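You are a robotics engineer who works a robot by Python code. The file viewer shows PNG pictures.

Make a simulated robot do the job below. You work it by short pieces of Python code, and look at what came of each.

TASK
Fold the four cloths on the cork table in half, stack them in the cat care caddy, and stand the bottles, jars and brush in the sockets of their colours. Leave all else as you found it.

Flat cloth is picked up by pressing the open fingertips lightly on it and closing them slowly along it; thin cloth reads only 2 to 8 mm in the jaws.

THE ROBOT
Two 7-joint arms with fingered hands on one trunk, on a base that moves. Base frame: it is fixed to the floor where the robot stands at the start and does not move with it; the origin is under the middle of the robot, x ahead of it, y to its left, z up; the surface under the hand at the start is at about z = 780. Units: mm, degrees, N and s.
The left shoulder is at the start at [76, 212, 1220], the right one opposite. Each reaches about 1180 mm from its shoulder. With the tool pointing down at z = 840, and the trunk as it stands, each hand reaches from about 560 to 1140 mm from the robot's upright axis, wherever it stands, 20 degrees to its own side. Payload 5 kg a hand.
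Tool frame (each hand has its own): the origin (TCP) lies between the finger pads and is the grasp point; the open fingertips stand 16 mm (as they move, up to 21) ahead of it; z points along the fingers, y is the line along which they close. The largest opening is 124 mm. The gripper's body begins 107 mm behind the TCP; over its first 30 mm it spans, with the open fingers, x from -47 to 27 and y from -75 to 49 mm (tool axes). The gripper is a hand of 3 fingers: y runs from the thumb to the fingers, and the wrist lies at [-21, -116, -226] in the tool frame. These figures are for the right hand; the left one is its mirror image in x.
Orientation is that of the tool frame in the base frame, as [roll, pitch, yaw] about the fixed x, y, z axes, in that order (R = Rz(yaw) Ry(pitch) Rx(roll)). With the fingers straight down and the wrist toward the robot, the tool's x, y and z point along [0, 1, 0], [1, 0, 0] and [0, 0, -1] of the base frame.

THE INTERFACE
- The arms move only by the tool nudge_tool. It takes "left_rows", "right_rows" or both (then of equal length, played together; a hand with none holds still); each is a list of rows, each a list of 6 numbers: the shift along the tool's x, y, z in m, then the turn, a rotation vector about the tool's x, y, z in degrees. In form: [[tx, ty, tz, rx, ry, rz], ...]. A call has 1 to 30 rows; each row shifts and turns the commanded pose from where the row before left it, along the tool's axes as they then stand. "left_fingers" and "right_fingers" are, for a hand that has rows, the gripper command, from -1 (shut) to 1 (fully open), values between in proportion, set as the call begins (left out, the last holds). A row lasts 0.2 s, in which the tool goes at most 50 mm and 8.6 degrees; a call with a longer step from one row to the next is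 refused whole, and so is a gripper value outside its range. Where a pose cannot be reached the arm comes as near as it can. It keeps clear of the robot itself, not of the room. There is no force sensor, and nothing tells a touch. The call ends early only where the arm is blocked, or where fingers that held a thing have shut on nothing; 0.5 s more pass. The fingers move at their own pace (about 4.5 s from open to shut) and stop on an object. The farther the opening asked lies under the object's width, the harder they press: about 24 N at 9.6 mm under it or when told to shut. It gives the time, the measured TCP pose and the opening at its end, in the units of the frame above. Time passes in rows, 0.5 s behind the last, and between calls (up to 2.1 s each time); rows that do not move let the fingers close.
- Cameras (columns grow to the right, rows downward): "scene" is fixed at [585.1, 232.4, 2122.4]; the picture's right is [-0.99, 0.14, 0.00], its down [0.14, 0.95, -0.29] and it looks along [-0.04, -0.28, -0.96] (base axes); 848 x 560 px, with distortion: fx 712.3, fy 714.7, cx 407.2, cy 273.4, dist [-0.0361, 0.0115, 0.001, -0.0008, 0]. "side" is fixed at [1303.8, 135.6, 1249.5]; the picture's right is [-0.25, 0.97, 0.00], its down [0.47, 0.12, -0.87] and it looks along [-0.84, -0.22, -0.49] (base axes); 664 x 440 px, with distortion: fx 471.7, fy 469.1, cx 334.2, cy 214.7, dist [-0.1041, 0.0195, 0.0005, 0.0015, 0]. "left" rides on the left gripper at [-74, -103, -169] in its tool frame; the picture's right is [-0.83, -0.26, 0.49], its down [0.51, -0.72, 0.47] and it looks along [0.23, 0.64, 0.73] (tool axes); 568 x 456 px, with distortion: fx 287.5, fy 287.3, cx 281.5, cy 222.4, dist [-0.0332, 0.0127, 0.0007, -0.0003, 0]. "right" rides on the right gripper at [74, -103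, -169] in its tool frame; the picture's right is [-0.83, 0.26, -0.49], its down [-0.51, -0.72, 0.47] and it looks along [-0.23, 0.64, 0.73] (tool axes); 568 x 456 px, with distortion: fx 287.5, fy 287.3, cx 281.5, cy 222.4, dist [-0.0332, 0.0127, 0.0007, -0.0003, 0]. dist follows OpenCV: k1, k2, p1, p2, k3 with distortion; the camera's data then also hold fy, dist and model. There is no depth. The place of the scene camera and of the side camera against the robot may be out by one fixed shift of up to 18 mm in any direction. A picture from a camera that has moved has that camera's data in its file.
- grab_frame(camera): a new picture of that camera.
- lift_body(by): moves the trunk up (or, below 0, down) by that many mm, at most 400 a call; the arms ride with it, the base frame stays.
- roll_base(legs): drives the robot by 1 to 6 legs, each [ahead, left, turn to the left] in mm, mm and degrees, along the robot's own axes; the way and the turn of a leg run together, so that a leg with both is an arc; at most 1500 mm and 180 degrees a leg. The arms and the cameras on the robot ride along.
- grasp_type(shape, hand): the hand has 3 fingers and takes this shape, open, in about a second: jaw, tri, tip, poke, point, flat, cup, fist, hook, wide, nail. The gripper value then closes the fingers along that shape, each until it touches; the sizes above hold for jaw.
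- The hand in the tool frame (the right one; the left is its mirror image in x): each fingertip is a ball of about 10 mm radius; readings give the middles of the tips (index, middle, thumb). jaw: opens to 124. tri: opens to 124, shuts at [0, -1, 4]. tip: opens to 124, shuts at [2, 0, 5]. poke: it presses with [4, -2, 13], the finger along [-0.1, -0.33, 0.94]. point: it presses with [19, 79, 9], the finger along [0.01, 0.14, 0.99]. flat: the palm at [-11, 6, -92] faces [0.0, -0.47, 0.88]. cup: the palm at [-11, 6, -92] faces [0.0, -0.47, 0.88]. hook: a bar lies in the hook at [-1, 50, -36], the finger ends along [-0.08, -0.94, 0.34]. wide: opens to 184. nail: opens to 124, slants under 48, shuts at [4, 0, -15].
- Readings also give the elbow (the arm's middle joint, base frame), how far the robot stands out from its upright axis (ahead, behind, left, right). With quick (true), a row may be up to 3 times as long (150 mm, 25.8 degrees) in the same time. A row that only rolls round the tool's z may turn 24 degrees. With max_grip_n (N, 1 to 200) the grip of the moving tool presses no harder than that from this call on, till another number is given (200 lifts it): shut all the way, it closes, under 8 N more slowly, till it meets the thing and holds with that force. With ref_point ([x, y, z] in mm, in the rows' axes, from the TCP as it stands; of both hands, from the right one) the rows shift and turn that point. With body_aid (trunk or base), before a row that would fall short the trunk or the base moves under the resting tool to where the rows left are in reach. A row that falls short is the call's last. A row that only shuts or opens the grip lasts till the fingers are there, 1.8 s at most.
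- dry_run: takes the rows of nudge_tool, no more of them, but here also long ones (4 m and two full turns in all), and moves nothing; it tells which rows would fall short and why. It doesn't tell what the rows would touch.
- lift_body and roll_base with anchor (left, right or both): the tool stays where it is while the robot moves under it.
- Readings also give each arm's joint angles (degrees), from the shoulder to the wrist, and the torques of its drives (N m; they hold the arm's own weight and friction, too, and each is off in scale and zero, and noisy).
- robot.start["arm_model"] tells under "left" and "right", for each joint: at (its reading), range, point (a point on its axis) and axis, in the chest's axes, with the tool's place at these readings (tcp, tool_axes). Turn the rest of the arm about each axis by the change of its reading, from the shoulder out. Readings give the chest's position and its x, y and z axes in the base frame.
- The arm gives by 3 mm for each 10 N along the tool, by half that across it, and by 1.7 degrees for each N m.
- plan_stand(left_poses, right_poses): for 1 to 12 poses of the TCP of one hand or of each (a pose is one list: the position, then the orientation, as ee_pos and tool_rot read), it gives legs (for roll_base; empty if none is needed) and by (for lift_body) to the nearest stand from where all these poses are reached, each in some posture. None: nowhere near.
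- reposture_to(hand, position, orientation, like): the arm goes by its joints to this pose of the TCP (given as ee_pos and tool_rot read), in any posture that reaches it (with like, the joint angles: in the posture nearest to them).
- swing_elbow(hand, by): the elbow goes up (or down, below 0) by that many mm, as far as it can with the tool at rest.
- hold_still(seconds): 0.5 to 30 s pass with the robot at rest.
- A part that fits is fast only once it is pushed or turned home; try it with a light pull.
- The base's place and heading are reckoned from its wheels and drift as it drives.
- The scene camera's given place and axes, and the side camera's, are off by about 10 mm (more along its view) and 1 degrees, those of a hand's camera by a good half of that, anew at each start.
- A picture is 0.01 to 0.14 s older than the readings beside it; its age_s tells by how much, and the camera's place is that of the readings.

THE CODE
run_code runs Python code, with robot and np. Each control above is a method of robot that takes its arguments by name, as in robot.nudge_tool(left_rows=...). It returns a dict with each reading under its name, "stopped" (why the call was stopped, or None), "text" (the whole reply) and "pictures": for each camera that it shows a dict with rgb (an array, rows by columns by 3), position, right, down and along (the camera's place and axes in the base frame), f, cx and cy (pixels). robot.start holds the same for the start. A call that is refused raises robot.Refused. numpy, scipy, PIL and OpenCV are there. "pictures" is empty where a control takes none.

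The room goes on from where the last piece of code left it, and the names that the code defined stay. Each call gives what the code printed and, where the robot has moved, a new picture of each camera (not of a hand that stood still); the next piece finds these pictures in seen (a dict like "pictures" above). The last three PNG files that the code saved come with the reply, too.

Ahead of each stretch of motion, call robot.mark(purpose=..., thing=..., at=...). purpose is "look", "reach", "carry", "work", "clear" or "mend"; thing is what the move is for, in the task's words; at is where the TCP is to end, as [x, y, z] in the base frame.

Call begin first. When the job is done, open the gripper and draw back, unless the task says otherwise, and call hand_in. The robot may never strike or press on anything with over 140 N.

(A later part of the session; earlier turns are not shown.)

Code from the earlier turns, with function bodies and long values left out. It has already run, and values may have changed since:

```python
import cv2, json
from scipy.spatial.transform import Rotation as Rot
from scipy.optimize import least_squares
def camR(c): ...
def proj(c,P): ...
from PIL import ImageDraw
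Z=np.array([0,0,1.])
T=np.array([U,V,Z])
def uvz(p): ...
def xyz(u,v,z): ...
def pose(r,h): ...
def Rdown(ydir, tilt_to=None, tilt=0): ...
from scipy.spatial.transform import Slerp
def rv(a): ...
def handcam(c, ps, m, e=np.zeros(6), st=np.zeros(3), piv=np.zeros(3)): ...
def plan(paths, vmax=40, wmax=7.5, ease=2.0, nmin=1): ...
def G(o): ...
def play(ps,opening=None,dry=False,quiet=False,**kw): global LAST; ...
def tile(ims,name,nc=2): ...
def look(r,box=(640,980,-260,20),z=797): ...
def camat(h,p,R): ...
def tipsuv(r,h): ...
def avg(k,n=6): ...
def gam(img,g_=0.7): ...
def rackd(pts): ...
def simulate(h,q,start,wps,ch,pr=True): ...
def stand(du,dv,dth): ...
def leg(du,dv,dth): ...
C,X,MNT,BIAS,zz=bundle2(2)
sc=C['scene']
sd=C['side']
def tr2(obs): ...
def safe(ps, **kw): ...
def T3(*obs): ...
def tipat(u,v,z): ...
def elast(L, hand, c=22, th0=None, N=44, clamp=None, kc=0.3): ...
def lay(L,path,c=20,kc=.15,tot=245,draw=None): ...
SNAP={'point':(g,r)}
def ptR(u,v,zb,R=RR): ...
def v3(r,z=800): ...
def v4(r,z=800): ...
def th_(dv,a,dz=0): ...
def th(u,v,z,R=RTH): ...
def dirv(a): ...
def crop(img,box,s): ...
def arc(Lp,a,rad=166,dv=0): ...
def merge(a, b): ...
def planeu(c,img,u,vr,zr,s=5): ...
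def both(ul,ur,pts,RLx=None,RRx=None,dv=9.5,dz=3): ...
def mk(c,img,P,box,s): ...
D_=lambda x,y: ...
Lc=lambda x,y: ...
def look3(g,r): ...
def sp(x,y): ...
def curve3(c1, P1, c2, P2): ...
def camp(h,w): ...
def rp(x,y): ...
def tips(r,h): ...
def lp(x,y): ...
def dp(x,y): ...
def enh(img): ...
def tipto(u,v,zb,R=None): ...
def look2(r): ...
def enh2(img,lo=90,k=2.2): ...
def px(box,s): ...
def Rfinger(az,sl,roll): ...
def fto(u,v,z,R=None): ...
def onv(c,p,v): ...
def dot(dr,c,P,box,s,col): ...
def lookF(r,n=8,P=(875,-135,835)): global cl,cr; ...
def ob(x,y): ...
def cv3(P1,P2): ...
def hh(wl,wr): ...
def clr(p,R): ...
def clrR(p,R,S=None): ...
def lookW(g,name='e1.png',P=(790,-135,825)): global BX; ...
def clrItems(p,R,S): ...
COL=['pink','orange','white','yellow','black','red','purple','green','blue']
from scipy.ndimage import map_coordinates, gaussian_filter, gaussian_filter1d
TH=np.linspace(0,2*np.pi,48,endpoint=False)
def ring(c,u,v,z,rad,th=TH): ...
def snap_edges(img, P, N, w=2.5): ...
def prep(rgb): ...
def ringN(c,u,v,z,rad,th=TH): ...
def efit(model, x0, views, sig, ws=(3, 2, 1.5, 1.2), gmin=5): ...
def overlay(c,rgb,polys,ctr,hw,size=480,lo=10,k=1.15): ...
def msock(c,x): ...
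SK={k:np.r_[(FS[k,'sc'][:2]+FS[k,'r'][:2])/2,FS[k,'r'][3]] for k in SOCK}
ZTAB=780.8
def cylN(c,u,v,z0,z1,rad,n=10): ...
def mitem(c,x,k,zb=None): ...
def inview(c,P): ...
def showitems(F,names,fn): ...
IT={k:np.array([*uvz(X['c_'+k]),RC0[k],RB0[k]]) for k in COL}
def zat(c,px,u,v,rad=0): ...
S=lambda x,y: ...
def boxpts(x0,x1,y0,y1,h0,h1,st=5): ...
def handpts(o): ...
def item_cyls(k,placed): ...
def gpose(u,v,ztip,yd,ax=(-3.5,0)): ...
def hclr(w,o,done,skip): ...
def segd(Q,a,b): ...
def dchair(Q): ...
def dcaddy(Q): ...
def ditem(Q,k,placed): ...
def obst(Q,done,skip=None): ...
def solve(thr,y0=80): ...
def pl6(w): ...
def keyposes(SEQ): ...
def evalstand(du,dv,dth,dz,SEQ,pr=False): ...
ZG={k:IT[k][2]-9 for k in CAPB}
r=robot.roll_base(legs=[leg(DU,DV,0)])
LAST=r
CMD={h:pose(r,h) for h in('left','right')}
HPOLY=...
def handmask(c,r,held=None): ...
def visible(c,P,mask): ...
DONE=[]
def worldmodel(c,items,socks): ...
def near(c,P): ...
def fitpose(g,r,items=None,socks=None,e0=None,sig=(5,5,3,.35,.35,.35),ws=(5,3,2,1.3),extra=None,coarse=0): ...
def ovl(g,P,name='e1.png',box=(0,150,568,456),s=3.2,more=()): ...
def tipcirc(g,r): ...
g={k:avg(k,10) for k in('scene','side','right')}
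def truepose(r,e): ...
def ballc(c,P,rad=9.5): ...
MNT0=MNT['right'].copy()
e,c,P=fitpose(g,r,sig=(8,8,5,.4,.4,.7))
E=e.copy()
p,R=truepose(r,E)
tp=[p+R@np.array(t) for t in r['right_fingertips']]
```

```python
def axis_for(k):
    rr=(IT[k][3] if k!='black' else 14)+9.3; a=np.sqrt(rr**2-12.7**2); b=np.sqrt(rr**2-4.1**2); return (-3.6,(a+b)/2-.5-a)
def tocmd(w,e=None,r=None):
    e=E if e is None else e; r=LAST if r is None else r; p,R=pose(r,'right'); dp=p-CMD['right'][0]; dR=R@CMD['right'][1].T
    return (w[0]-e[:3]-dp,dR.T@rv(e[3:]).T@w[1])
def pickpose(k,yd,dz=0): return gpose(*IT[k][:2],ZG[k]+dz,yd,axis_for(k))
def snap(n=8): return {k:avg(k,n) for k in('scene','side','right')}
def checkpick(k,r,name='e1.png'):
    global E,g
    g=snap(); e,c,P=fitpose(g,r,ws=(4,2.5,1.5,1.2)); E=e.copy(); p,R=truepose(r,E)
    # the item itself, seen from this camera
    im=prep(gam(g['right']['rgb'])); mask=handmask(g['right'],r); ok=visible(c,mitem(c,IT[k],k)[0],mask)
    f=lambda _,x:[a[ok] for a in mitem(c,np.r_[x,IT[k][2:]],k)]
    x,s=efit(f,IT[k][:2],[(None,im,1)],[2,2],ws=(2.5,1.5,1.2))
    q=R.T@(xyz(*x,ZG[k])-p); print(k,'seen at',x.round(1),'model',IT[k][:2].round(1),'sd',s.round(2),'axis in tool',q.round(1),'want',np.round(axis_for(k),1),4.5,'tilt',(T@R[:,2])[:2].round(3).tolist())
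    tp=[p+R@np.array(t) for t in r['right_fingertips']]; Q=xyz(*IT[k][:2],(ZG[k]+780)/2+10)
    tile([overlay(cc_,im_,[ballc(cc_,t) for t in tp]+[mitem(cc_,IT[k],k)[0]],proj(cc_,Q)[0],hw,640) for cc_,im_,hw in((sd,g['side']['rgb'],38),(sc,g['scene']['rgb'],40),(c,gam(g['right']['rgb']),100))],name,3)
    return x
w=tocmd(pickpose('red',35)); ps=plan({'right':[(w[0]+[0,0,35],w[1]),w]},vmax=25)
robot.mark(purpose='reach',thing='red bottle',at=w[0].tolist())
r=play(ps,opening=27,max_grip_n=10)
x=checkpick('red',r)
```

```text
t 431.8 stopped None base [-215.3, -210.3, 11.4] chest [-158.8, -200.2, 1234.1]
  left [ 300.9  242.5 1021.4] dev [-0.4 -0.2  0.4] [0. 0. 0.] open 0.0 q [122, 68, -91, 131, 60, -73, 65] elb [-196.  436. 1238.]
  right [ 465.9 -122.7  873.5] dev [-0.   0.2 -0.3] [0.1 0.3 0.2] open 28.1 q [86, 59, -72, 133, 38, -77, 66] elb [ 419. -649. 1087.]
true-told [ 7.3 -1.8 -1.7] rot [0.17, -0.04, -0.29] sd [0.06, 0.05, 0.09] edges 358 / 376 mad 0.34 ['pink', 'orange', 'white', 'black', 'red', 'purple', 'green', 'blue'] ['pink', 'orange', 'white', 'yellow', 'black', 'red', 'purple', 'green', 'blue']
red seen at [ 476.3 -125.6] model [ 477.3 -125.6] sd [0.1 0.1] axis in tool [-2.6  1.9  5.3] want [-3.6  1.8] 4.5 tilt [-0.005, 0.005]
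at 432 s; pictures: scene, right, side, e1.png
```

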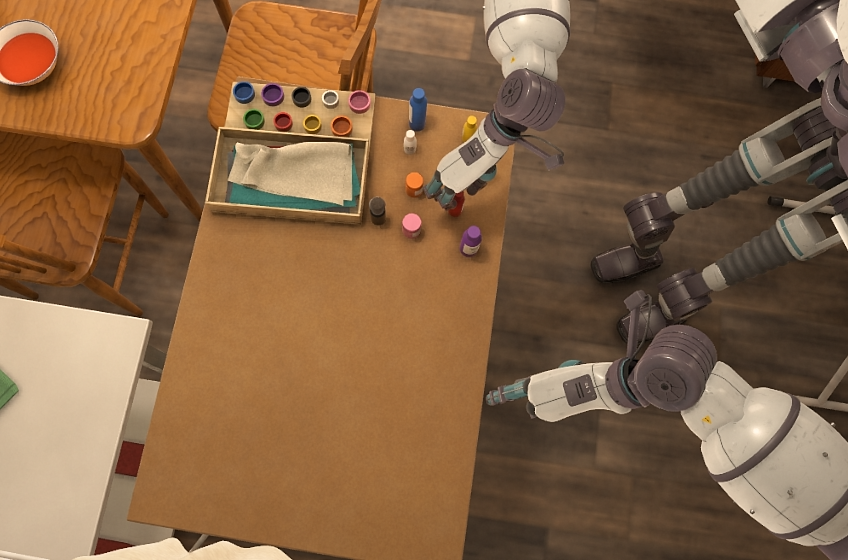

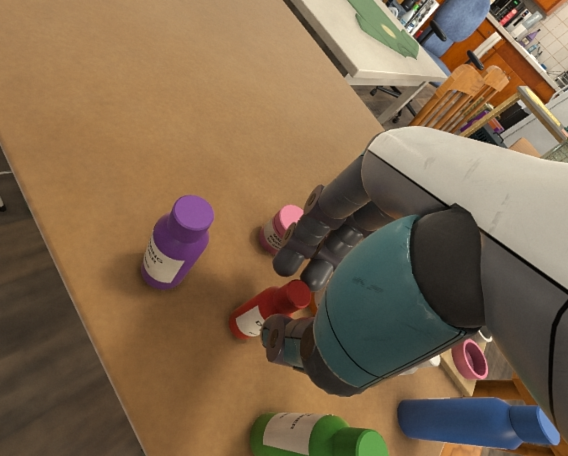

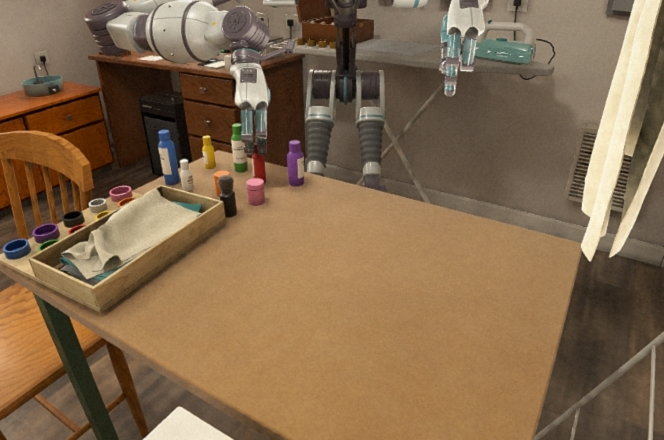

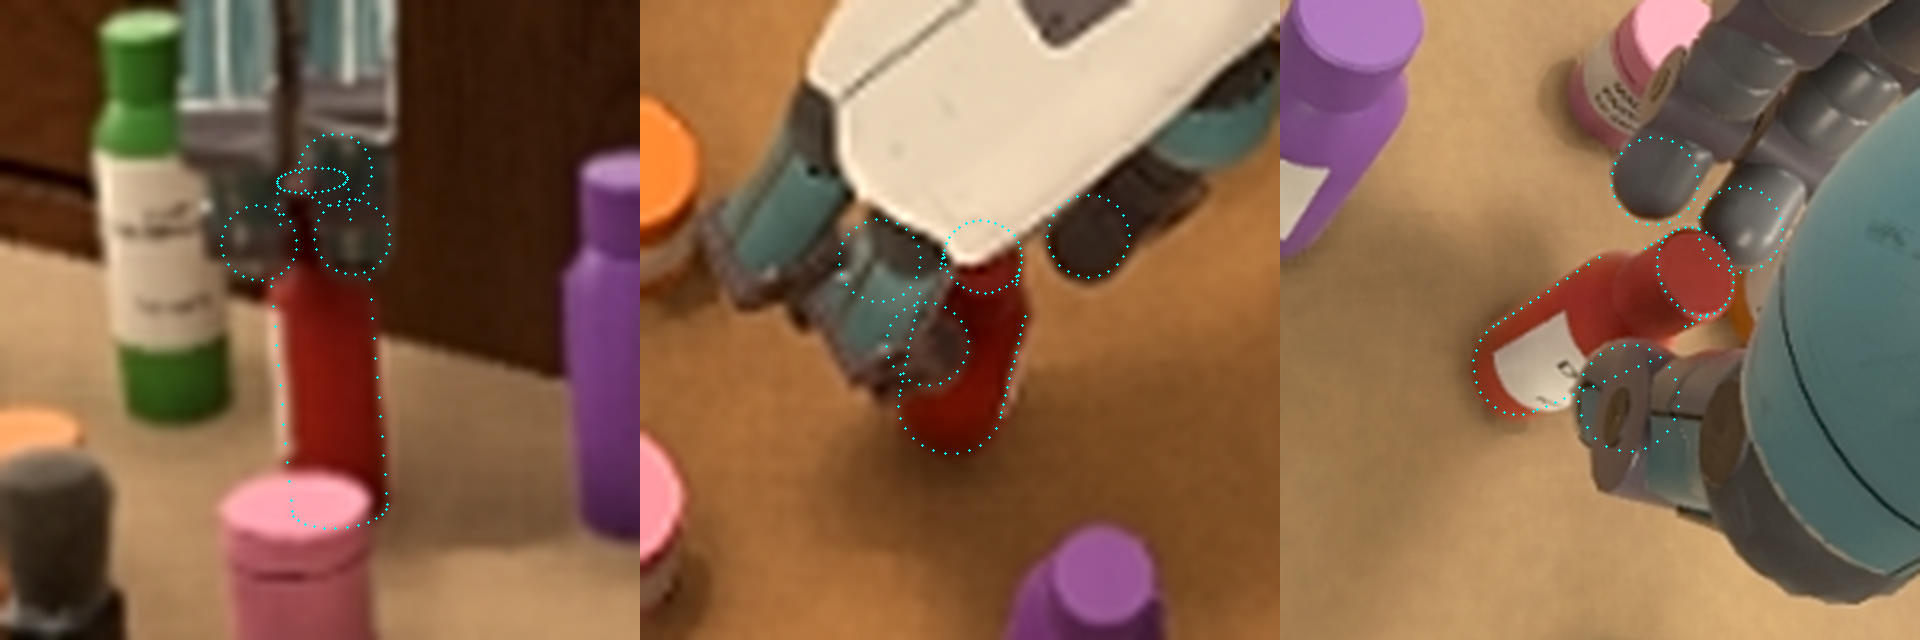

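```python
def grip(o,n=None):
    global LAST
    kw={} if n is None else dict(max_grip_n=n)
    r=robot.nudge_tool(right_rows=[[0,0,0,0,0,0]],right_fingers=G(o),**kw); LAST=r
    p,R=pose(r,'right'); print('t',r['t'],r['stopped'],'opening',r['right_opening'],r['right_fingertips'],'dev',uvz(p-CMD['right'][0]).round(1)); return r
r=grip(0,10)
x=checkpick('red',r,'e2.png')
```

```text
t 433.5 None opening 10.6 [[9.0, 12.7, 5.3], [-15.3, 13.3, 4.7], [1.1, -17.2, 2.7]] dev [-0.1  0.  -0.1]
true-told [ 7.3 -1.7 -1.6] rot [0.17, -0.01, -0.32] sd [0.05, 0.05, 0.09] edges 316 / 345 mad 0.29 ['pink', 'orange', 'white', 'black', 'red', 'purple', 'green', 'blue'] ['pink', 'orange', 'white', 'yellow', 'black', 'red', 'purple', 'green', 'blue']
red seen at [ 476.9 -125.4] model [ 477.3 -125.6] sd [0.2 0.1] axis in tool [-2.9  2.6  5.6] want [-3.6  1.8] 4.5 tilt [-0.006, 0.005]
at 434 s; pictures: scene, right, side, e2.png
```

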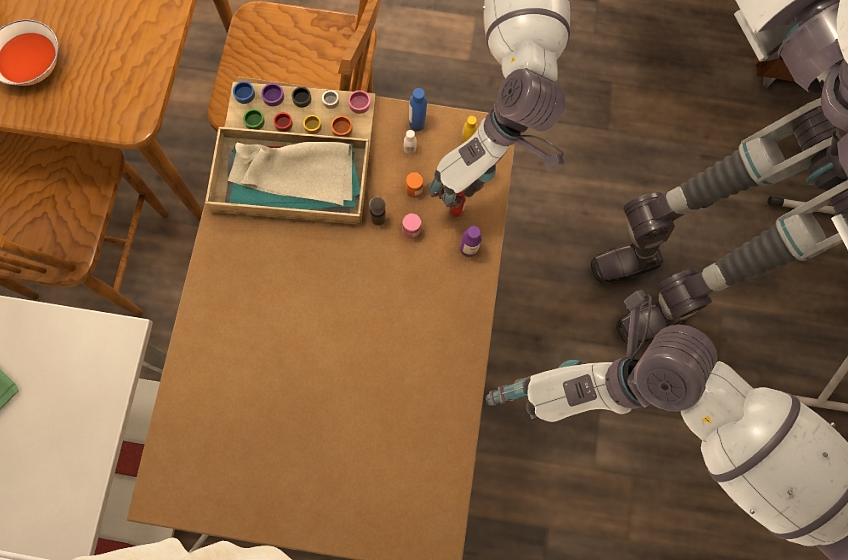

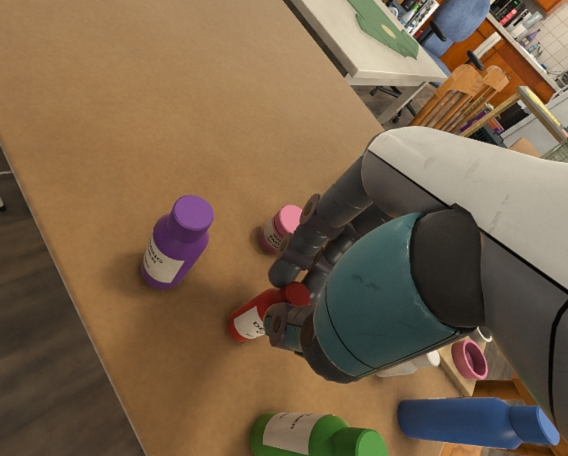

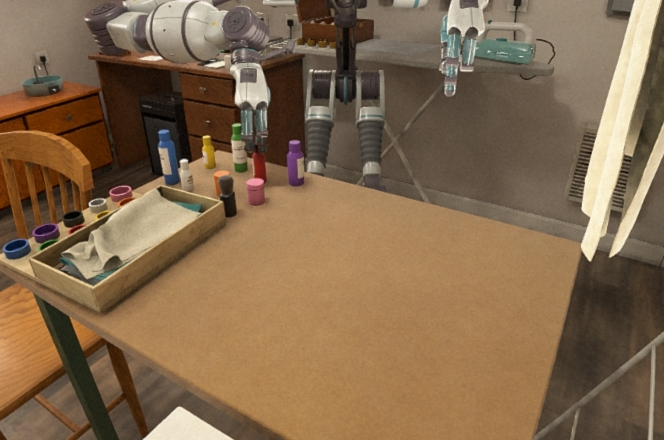

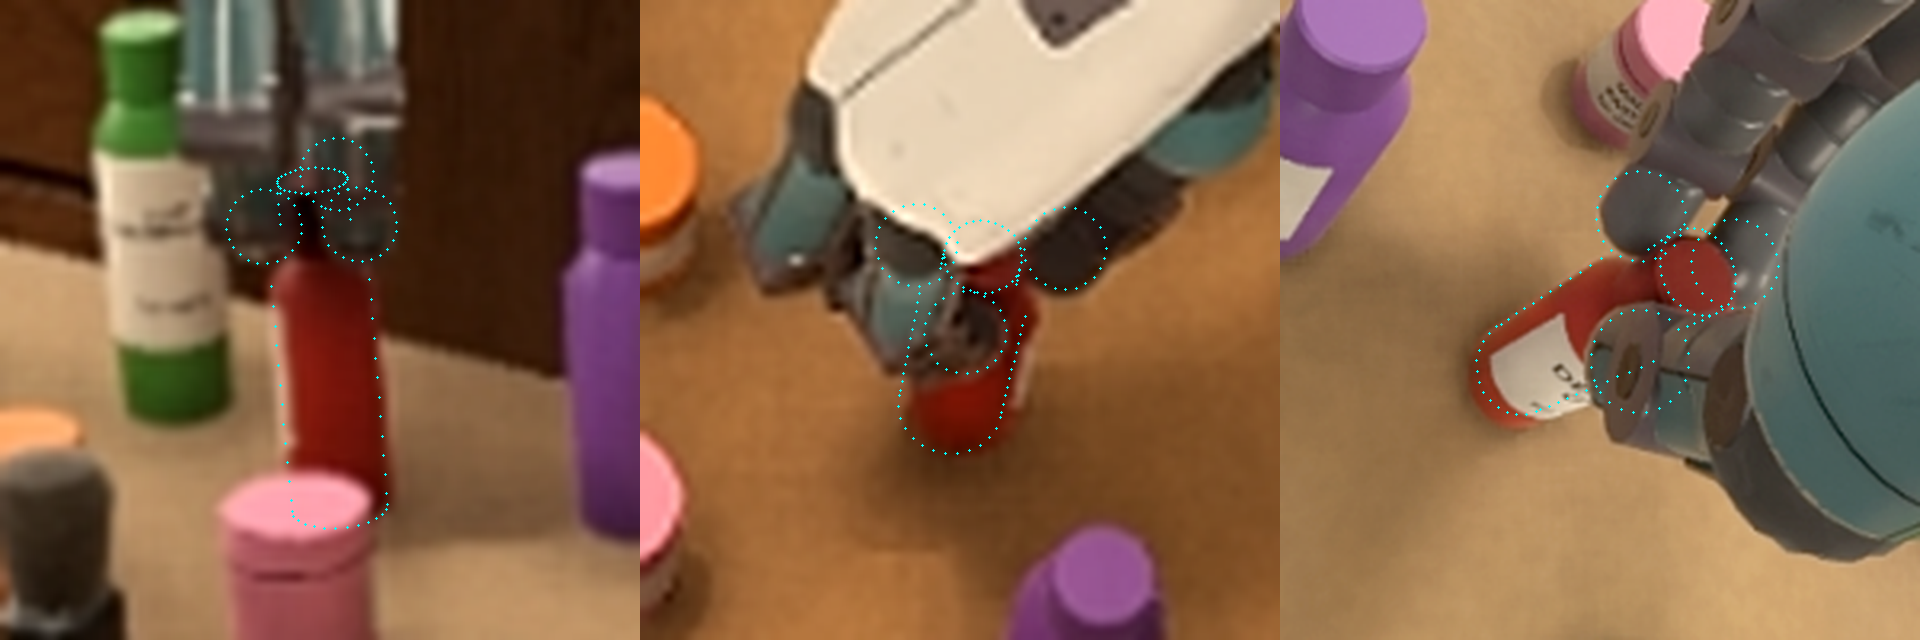

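```python
def frame(a):
    a=a/np.linalg.norm(a); x=np.cross([0,1.,0],a); x/=np.linalg.norm(x); return np.c_[x,np.cross(a,x),a]
def mheld(c,B,a,k,lo=2):
    # item k with base centre B (base frame) and up axis a
    F=frame(a); H=IT[k][2]-ZTAB; rc,rb=IT[k][3:5]; cp=F.T@(c['position']-B); L=np.hypot(*cp[:2]); an=np.arctan2(cp[1],cp[0]); parts=[]
    W=lambda rad,t,h:proj(c,B+np.c_[rad*np.cos(t),rad*np.sin(t),h+0*t]@F.T)
    def rg(rad,t,h):
        P=W(rad,t,h); D=W(rad,t+1e-3,h)-P; N=np.c_[D[:,1],-D[:,0]]; return P,N/np.linalg.norm(N,axis=1)[:,None]
    b=np.arccos(min(rb/L,.999)); hs=np.linspace(lo,(.68 if k!='black' else .52)*H,14)
    for s in(1,-1):
        P=W(rb,np.full(14,an+s*b),hs); D=P[-1]-P[0]; parts.append((P,np.tile(np.array([D[1],-D[0]])/np.linalg.norm(D),(14,1))))
    parts.append(rg(rb,an+np.linspace(-b,b,20),.6))
    if k!='black': parts.append(rg(rc,np.linspace(0,2*np.pi,32,endpoint=False),H))
    return np.vstack([p[0] for p in parts]),np.vstack([p[1] for p in parts])
HELD={}
def heldpts(k):
    b,a=HELD['b'],HELD['a']; F=frame(a); H=IT[k][2]-ZTAB; t=TH[::3]
    return np.vstack([b+np.c_[IT[k][4]*np.cos(t),IT[k][4]*np.sin(t),h+0*t]@F.T for h in np.linspace(0,.7*H,4)])
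def Epred(p):
    p0,_=pose(LAST,'right'); e=E.copy(); e[:3]+=np.cross(np.radians([0,0,YAWE]),p-p0); return e
YAWE=-.35
def placepose(k,yd,zb,uv=None):
    # true tool pose that stands the held item upright with its base at the socket's axis
    R=Rdown(yd); a=R@HELD['a']; ax=np.cross(a,Z); R=Rot.from_rotvec(ax/max(np.linalg.norm(ax),1e-9)*np.arcsin(np.linalg.norm(ax))).as_matrix()@R
    uv=SK[k][:2] if uv is None else uv
    return (xyz(*uv,zb)-R@HELD['b'],R)
def arc(w0,w1,ztop,up=.55,dn=.55,f0=.18,f1=.82):
    sl=Slerp([0,1],Rot.from_matrix([w0[1],w1[1]])); o=[]
    for f,z,rf in((0,w0[0][2]+up*(ztop-w0[0][2]),0),(f0,ztop,f0),(f1,ztop,f1+.05),(1,w1[0][2]+dn*(ztop-w1[0][2]),1)):
        p=w0[0]+(w1[0]-w0[0])*f; p[2]=z; o.append((p,sl(min(rf,1)).as_matrix()))
    return o+[w1]
def pathclr(ps,o,k,held=True,e=None):
    e=E if e is None else e; hp=handpts(o); out=[]
    for i,(p,R) in enumerate(ps['right']):
        p=p+e[:3]; a=obst((p+hp@R.T)@T.T,DONE,k); b=obst((p+heldpts(k)@R.T)@T.T,DONE,k) if held else (999,'')
        m=min(a,b); out.append('%d%s%s'%(m[0],'' if m is a else '*',m[1][:2]))
    print(len(out),' '.join(out))
def fitheld(k,g,r,c,use=('right','side','scene'),ws=(5,3,2,1.3),sig=(3,3,1.,2,2),name='e2.png',extra=()):
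    p,R=truepose(r,E); mask=handmask(g['right'],r); b0,a0=HELD['b'],HELD['a']
    def BA(x): return p+R@(b0+x[:3]),R@(a0+np.r_[np.radians(x[3:5]),0])
    cams={'right':c,'side':sd,'scene':sc}; vs=[];oks={}
    tp=[p+R@np.array(t) for t in r['right_fingertips']]
    for n in use:
        cc=cams[n]; P=mheld(cc,*BA(np.zeros(5)),k)[0]
        if n=='right': ok=visible(cc,P,mask)
        else:
            ok=np.ones(len(P),bool); hp=proj(cc,p+handpts(r['right_opening'])@R.T); ok=np.min(np.linalg.norm(P[:,None]-hp[None],axis=2),1)>2.2
        oks[id(cc)]=ok; vs.append((cc,prep(gam(g[n]['rgb']) if n=='right' else g[n]['rgb']),1 if n=='right' else .5))
    f=lambda cc,x:[a[oks[id(cc)]] for a in mheld(cc,*BA(x),k)]
    x=np.zeros(5); x0=x.copy()
    x,s=efit(f,x0,vs[:1],sig,ws=ws[:2]); x1=x.copy()
    HELD['b']=b0+x[:3]; HELD['a']=a0+np.r_[np.radians(x[3:5]),0]; b0,a0=HELD['b'],HELD['a']
    x,s=efit(f,x0,vs,sig,ws=ws[2:])
    HELD['b']=b0+x[:3]; a=a0+np.r_[np.radians(x[3:5]),0]; HELD['a']=a/np.linalg.norm(a); B,A=BA(x)
    print(k,'base in tool',HELD['b'].round(1),'sd',s.round(2).tolist(),'lean deg (u,v)',np.degrees(T@A)[:2].round(1),'base',uvz(B).round(1),'off socket',(uvz(B)[:2]-SK[k][:2]).round(1))
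    Q=B+A*20; skp=lambda cc:[msock(cc,[*SK[k][:2],808.8,SK[k][2],3.5])[0][:48]]
    tile([overlay(cc,im_,[f(cc,x)[0] if id(cc) in oks else mheld(cc,B,A,k)[0]]+skp(cc),proj(cc,Q)[0],hw,640) for cc,im_,hw in((sd,g['side']['rgb'],42),(sc,g['scene']['rgb'],32),(c,gam(g['right']['rgb']),62))],name,3)
    return B,A
def sethold(k,r,x):
    p,R=truepose(r,E); HELD['b']=R.T@(xyz(*x,ZTAB)-p); HELD['a']=R.T@Z
e,c,P=fitpose(g,r,ws=(1.5,1.2))
sethold('red',r,x); B,A=fitheld('red',g,r,c,name='e3.png')
wt=placepose('red',35,821); w=tocmd(wt,Epred(wt[0]))
ps=plan({'right':arc(CMD['right'],w,CMD['right'][0][2]+84,up=.6,f0=.12,f1=.88)},vmax=38); pathclr(ps,11,'red'); play(ps,dry=True)
```

```text
true-told [ 7.3 -1.7 -1.6] rot [0.17, -0.01, -0.32] sd [0.05, 0.05, 0.09] edges 316 / 346 mad 0.29 ['pink', 'orange', 'white', 'black', 'red', 'purple', 'green', 'blue'] ['pink', 'orange', 'white', 'yellow', 'black', 'red', 'purple', 'green', 'blue']
red base in tool [ 1.1 -5.1 59.1] sd [0.24, 0.25, 0.79, 0.19, 0.28] lean deg (u,v) [-8.3  0.6] base [ 468.1 -126.3  813.1] off socket [-379.3  122.5]
16 27gr 40gr 58gr 71*gr 66*or 65*or 71*wh 56*ca 54*ca 54*ca 54*ca 56*ca 51*ca 35*ca 21*ca 21*ca
dry 16 every row is in reach
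at 434 s; pictures: scene, side, e3.png
```

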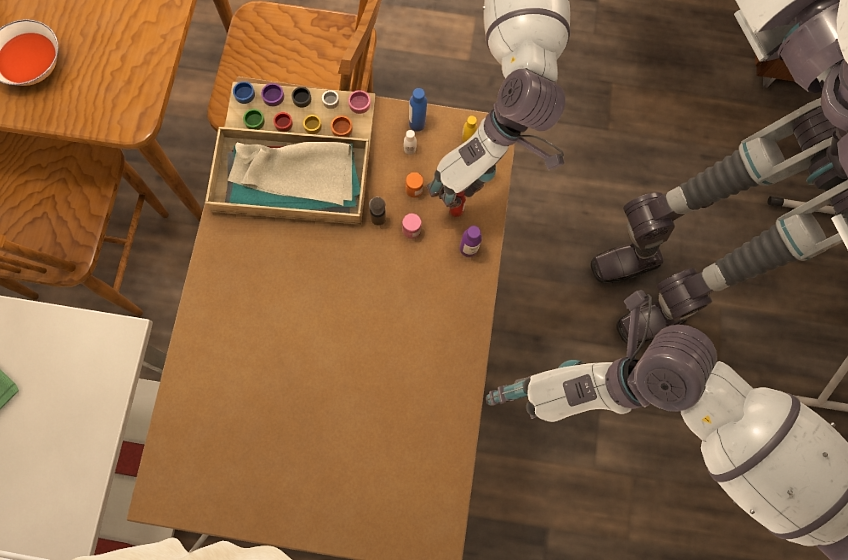

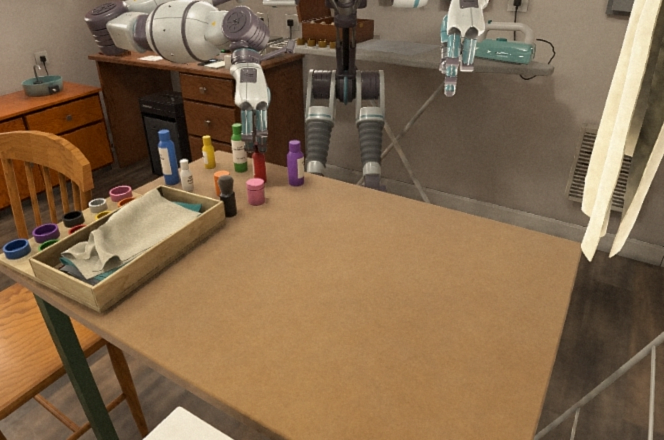

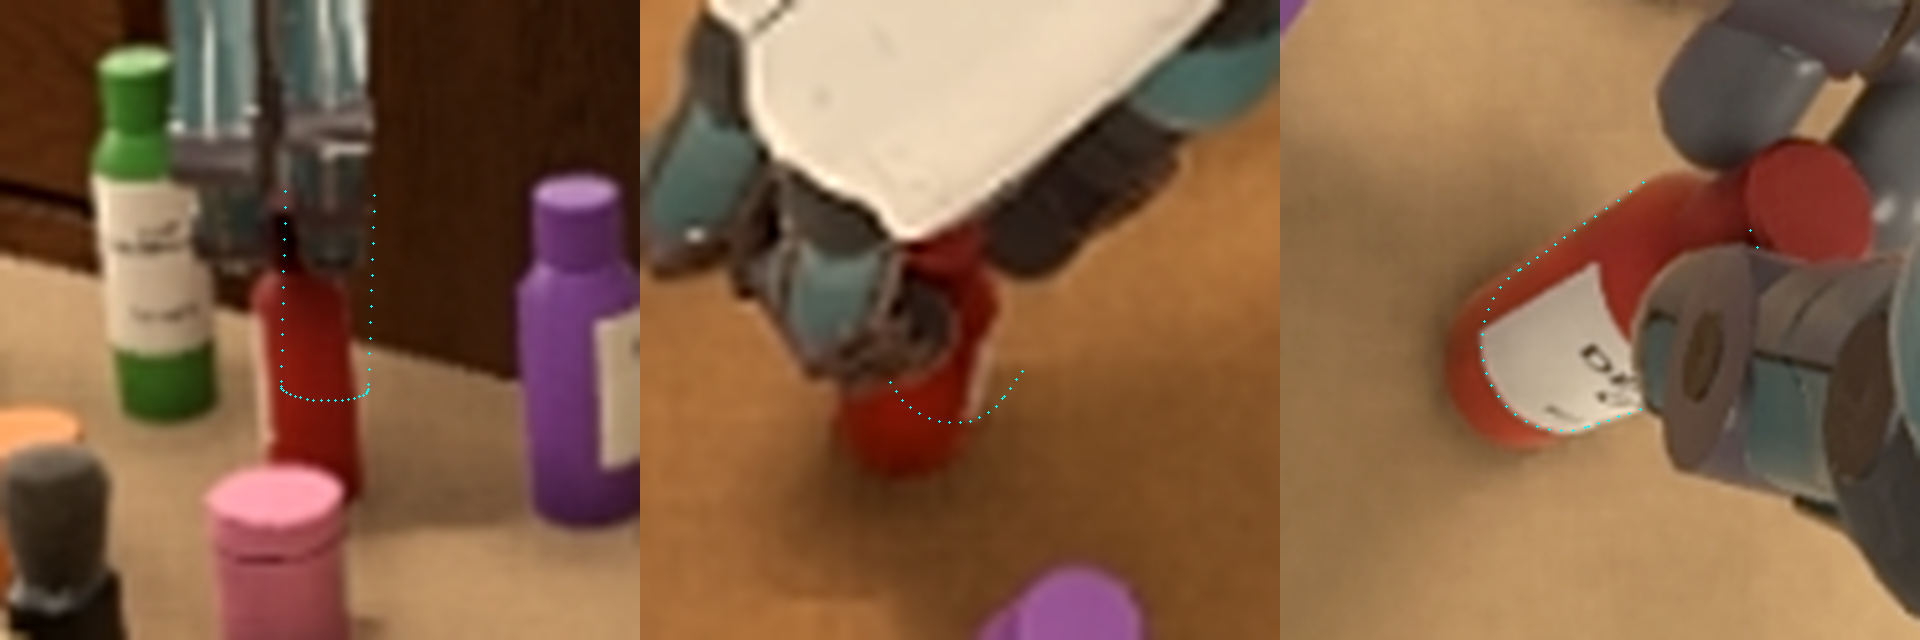

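```python
def efit(model,x0,views,sig,ws=(3,2,1.5,1.2),gmin=5,xp=None):
    x=np.array(x0,float); xp=np.array(x0 if xp is None else xp,float); sig=np.array(sig,float)
    for w in ws:
        tg=[]
        for c,im,wt in views:
            P,N=model(c,x); d,s=snap_edges(im,P,N,w); tg.append((P+N*d[:,None],N,wt*np.clip((s-gmin)/10,0,1)))
        def res(y):
            q=np.concatenate([((model(c,y)[0]-Q)*N).sum(1)*k/.35 for (c,_,_),(Q,N,k) in zip(views,tg)])
            return np.r_[np.sign(q)*1.3*np.sqrt(np.log1p((q/1.3)**2)),(y-xp)/sig*2]
        o=least_squares(res,x,max_nfev=20); x=o.x
    return x,np.sqrt(np.diag(np.linalg.inv(o.jac.T@o.jac)))*2
def feat(I,k):
    I=np.maximum(I,0)+6; s=I.sum(-1,keepdims=True); return np.concatenate([I/s*3,np.log(s)*(.5 if k in('black','white') else .12)],-1)
def samp(img,Q): return np.stack([map_coordinates(img[...,j],[Q[...,1],Q[...,0]],order=3,mode='nearest',prefilter=False) for j in range(3)],-1)
def capcentre(r):
    t=np.array(r['right_fingertips'],float)[:,:2]; A=2*(t[1:]-t[0]); return np.linalg.solve(A,(t[1:]**2).sum(1)-(t[0]**2).sum())
def fitheld(k,g,r,c,use=('right','side','scene'),rng=7,name='e2.png',wts=(1,.6,.6),start=None):
    p,R=truepose(r,E); mask=handmask(g['right'],r); cc0=capcentre(r); L=HELD['b'][2]
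    def ba(x): b=np.array([x[0],x[1],x[2]]); a=np.array([x[3],x[4],4.5])-b; return b,a/np.linalg.norm(a)
    def BA(x): b,a=ba(x); return p+R@b,R@a
    x0=np.r_[HELD['b'],cc0]; 
    if start is not None: x0[:2]=start
    cams={'right':c,'side':sd,'scene':sc}; vs=[];oks={}
    for n,wt in zip(use,wts):
        cc=cams[n]; P=mheld(cc,*BA(x0),k)[0]
        if n=='right': ok=visible(cc,P,cv2.dilate(mask,np.ones((3,3),np.uint8)))
        else:
            hp=proj(cc,p+handpts(r['right_opening'])@R.T); ok=np.min(np.linalg.norm(P[:,None]-hp[None],axis=2),1)>2.2
        oks[id(cc)]=ok; vs.append((cc,prep(gam(g[n]['rgb']) if n=='right' else g[n]['rgb']),wt))
    f=lambda cc,x:[a[oks[id(cc)]] for a in mheld(cc,*BA(x),k)]
    def inout(cc,im,x,d):
        P,N=mheld(cc,*BA(x),k); P=P[:48];N=N[:48]; ctr=P.mean(0); N=N*np.sign(((P-ctr)*N).sum(1))[:,None]; ok=oks[id(cc)][:48]
        return feat(samp(im,(P-N*d)[ok]),k),feat(samp(im,(P+N*d)[ok]),k)
    cols=[np.median(inout(cc,im,x0,4 if cc is c else 2.5)[0],0) if oks[id(cc)][:48].any() else None for cc,im,_ in vs]
    best=[]
    for dx in np.arange(-rng,rng+.1,1):
        for dy in np.arange(-rng,rng+.1,1):
            x=x0+[dx,dy,0,0,0]; s=0
            for (cc,im,wt),col in zip(vs,cols):
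                if col is None: continue
                a,b=inout(cc,im,x,1); s+=wt*np.clip(np.linalg.norm(b-col,axis=1)-np.linalg.norm(a-col,axis=1),-.1,.3).sum()
            best.append((s,dx,dy))
    b=max(best); x,s=efit(f,x0+[b[1],b[2],0,0,0],vs,[3,3,.8,1,1],ws=(1.5,1.2,1))
    HELD['b'],HELD['a']=ba(x); B,A=BA(x)
    print(k,'coarse',b[1:],'base in tool',x[:3].round(1),'cap',x[3:].round(1),'tips say',cc0.round(1),'sd',s.round(2).tolist(),'\n lean deg (u,v)',np.degrees(T@A)[:2].round(1),'base',uvz(B).round(1),'off socket',(uvz(B)[:2]-SK[k][:2]).round(1))
    Q=B+A*15; skp=lambda cc:[msock(cc,[*SK[k][:2],808.8,SK[k][2],3.5])[0][:48]] if near(cc,xyz(*SK[k][:2],809)) else []
    tile([overlay(cc,im_,[f(cc,x)[0] if id(cc) in oks else mheld(cc,B,A,k)[0]]+skp(cc),proj(cc,Q)[0],hw,640) for cc,im_,hw in((sd,g['side']['rgb'],38),(sc,g['scene']['rgb'],28),(c,gam(g['right']['rgb']),58))],name,3)
    return B,A
sethold('red',r,x); B,A=fitheld('red',g,r,c,name='e1.png')
```

```text
red coarse (np.float64(1.0), np.float64(-3.0)) base in tool [-2.6 -0.5 91.3] cap [-2.2  1.2] tips say [-3.5  0. ] sd [0.25, 0.27, 0.56, 0.41, 0.63] 
 lean deg (u,v) [1.1 0.6] base [ 473.7 -126.5  780.8] off socket [-373.6  122.3]
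at 434 s; pictures: e1.png
```

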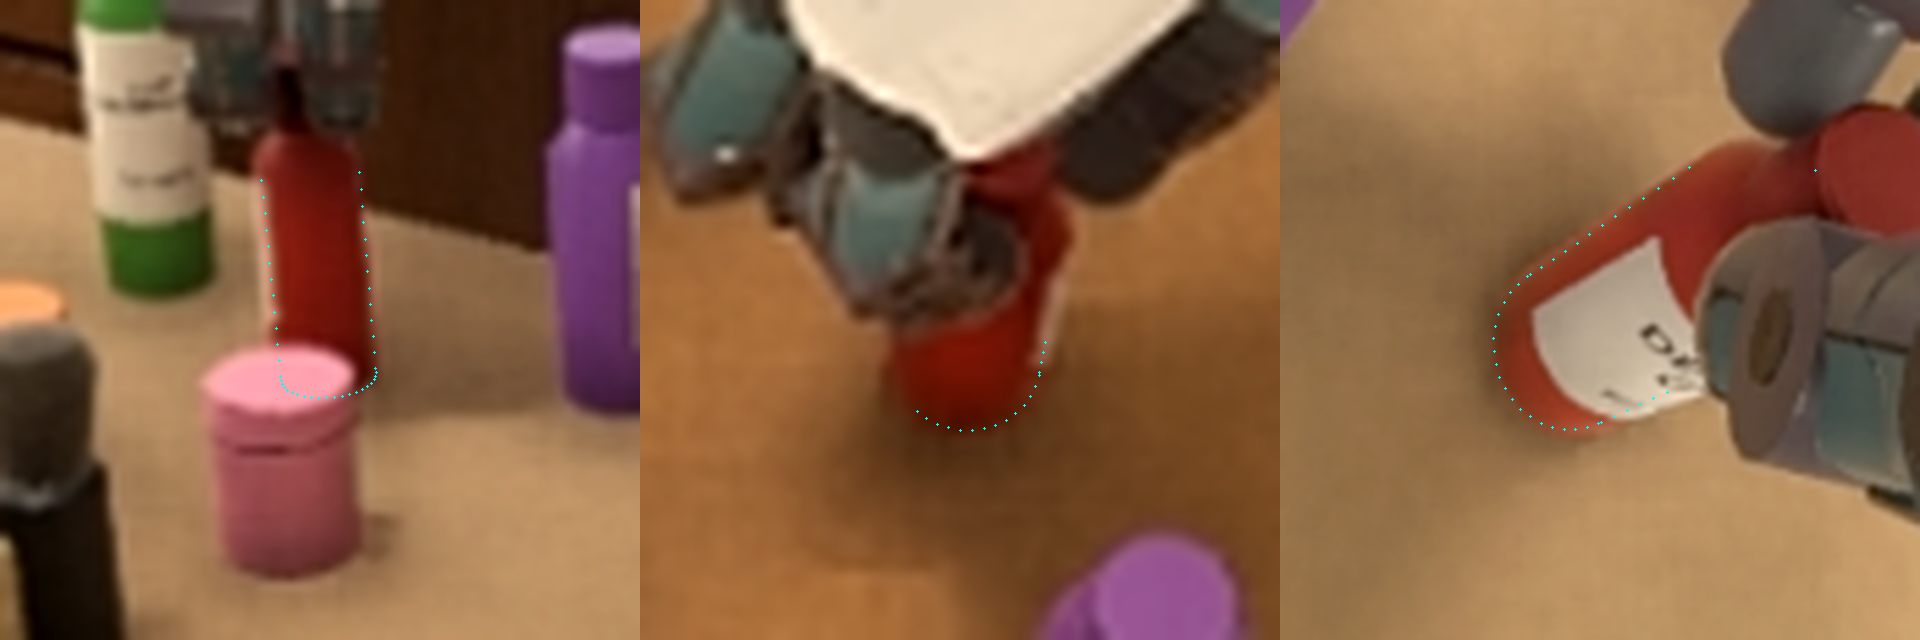

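```python
for k in COL: IT[k][4]=SK[k][2]-1.5
B,A=fitheld('red',g,r,c,name='e2.png',rng=3)
wt=placepose('red',35,820); w=tocmd(wt,Epred(wt[0]))
ps=plan({'right':arc(CMD['right'],w,CMD['right'][0][2]+82,up=.6,f0=.12,f1=.88)},vmax=38); pathclr(ps,11,'red'); print(uvz(w[0]))
```

```text
red coarse (np.float64(0.0), np.float64(1.0)) base in tool [-2.9  0.1 91.2] cap [-2.7  0.5] tips say [-3.5  0. ] sd [0.27, 0.27, 0.56, 0.4, 0.6] 
 lean deg (u,v) [ 0.5 -0.1] base [ 474.4 -126.3  780.9] off socket [-373.   122.5]
15 27gr 40gr 52*or 35*or 32*or 32*or 39*ca 20*ca 19*ca 19*ca 19*ca 24*ca 29*ca 21*ca 21*ca
[ 838.9 -242.9  912.9]
at 434 s; pictures: e2.png
```

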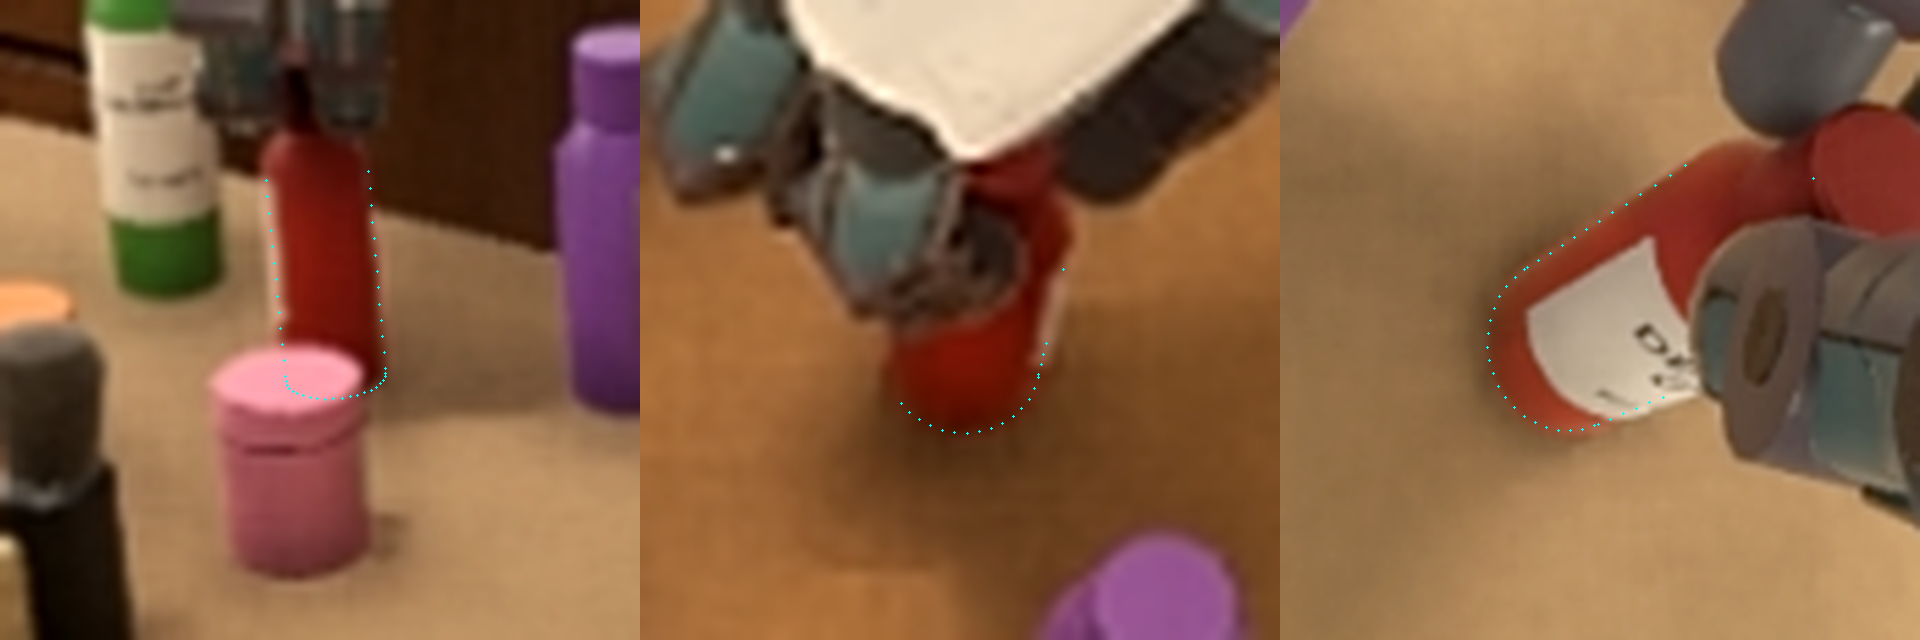

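```python
def heldmask(k,r,c,grow=3):
    p,R=truepose(r,E); m=np.zeros((456,568),np.uint8); P=mheld(c,p+R@HELD['b'],R@HELD['a'],k)[0]
    cv2.fillConvexPoly(m,cv2.convexHull(P.astype(np.int32)),1); return cv2.dilate(m,np.ones((2*grow+1,)*2,np.uint8))
def checkplace(k,r,name='e1.png',e0=None,use=('right','side','scene'),coarse=4.5,rng=5):
    global E,g,c
    g=snap(10); E=E if e0 is None else e0; c=handcam(g['right'],pose(r,'right'),MNT['right'],E)
    e,c,P=fitpose(g,r,items=[],extra=heldmask(k,r,c),ws=(2,1.5,1.2,1),coarse=coarse); E=e.copy()
    ovl(g,P,'e3.png',s=3)
    return fitheld(k,g,r,c,use=use,name=name,rng=rng)
E1=Epred(wt[0])
robot.mark(purpose='carry',thing='red bottle',at=(w[0]-[0,0,27]).tolist())
r=play(ps); print(r['right_fingertips'])
B,A=checkplace('red',r,e0=E1)
```

```text
t 437.0 stopped None base [-215.4, -210.3, 11.4] chest [-159.1, -200.4, 1235.3]
  left [ 300.9  242.5 1021.4] dev [-0.4 -0.2  0.4] [0. 0. 0.] open 0.0 q [122, 68, -91, 131, 59, -73, 65] elb [-196.  436. 1239.]
  right [ 839.1 -243.6  913. ] dev [ 0.2 -0.7  0.1] [ 0.1 -0.1  0.1] open 8.7 q [94, 58, -64, 82, 67, -57, 16] elb [ 438. -635. 1124.]
[[8.0, 12.9, 5.7], [-15.3, 13.3, 4.7], [-0.3, -17.0, 4.1]]
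true-told [ 3.5 -3.9 -4.3] rot [-0.21, 0.03, -0.31] sd [0.41, 0.37, 0.31] edges 331 / 337 mad 0.09 [] ['orange', 'white', 'yellow', 'black', 'red', 'purple', 'green', 'blue']
red coarse (np.float64(2.0), np.float64(0.0)) base in tool [-1.3  0.4 91.3] cap [-3.   0.5] tips say [-3.9  0.1] sd [0.25, 0.24, 0.49, 0.54, 0.69] 
 lean deg (u,v) [ 0.4 -0.4] base [ 844.1 -249.1  817.4] off socket [-3.3 -0.3]
at 437 s; pictures: scene, right, side, e3.png, e1.png
```

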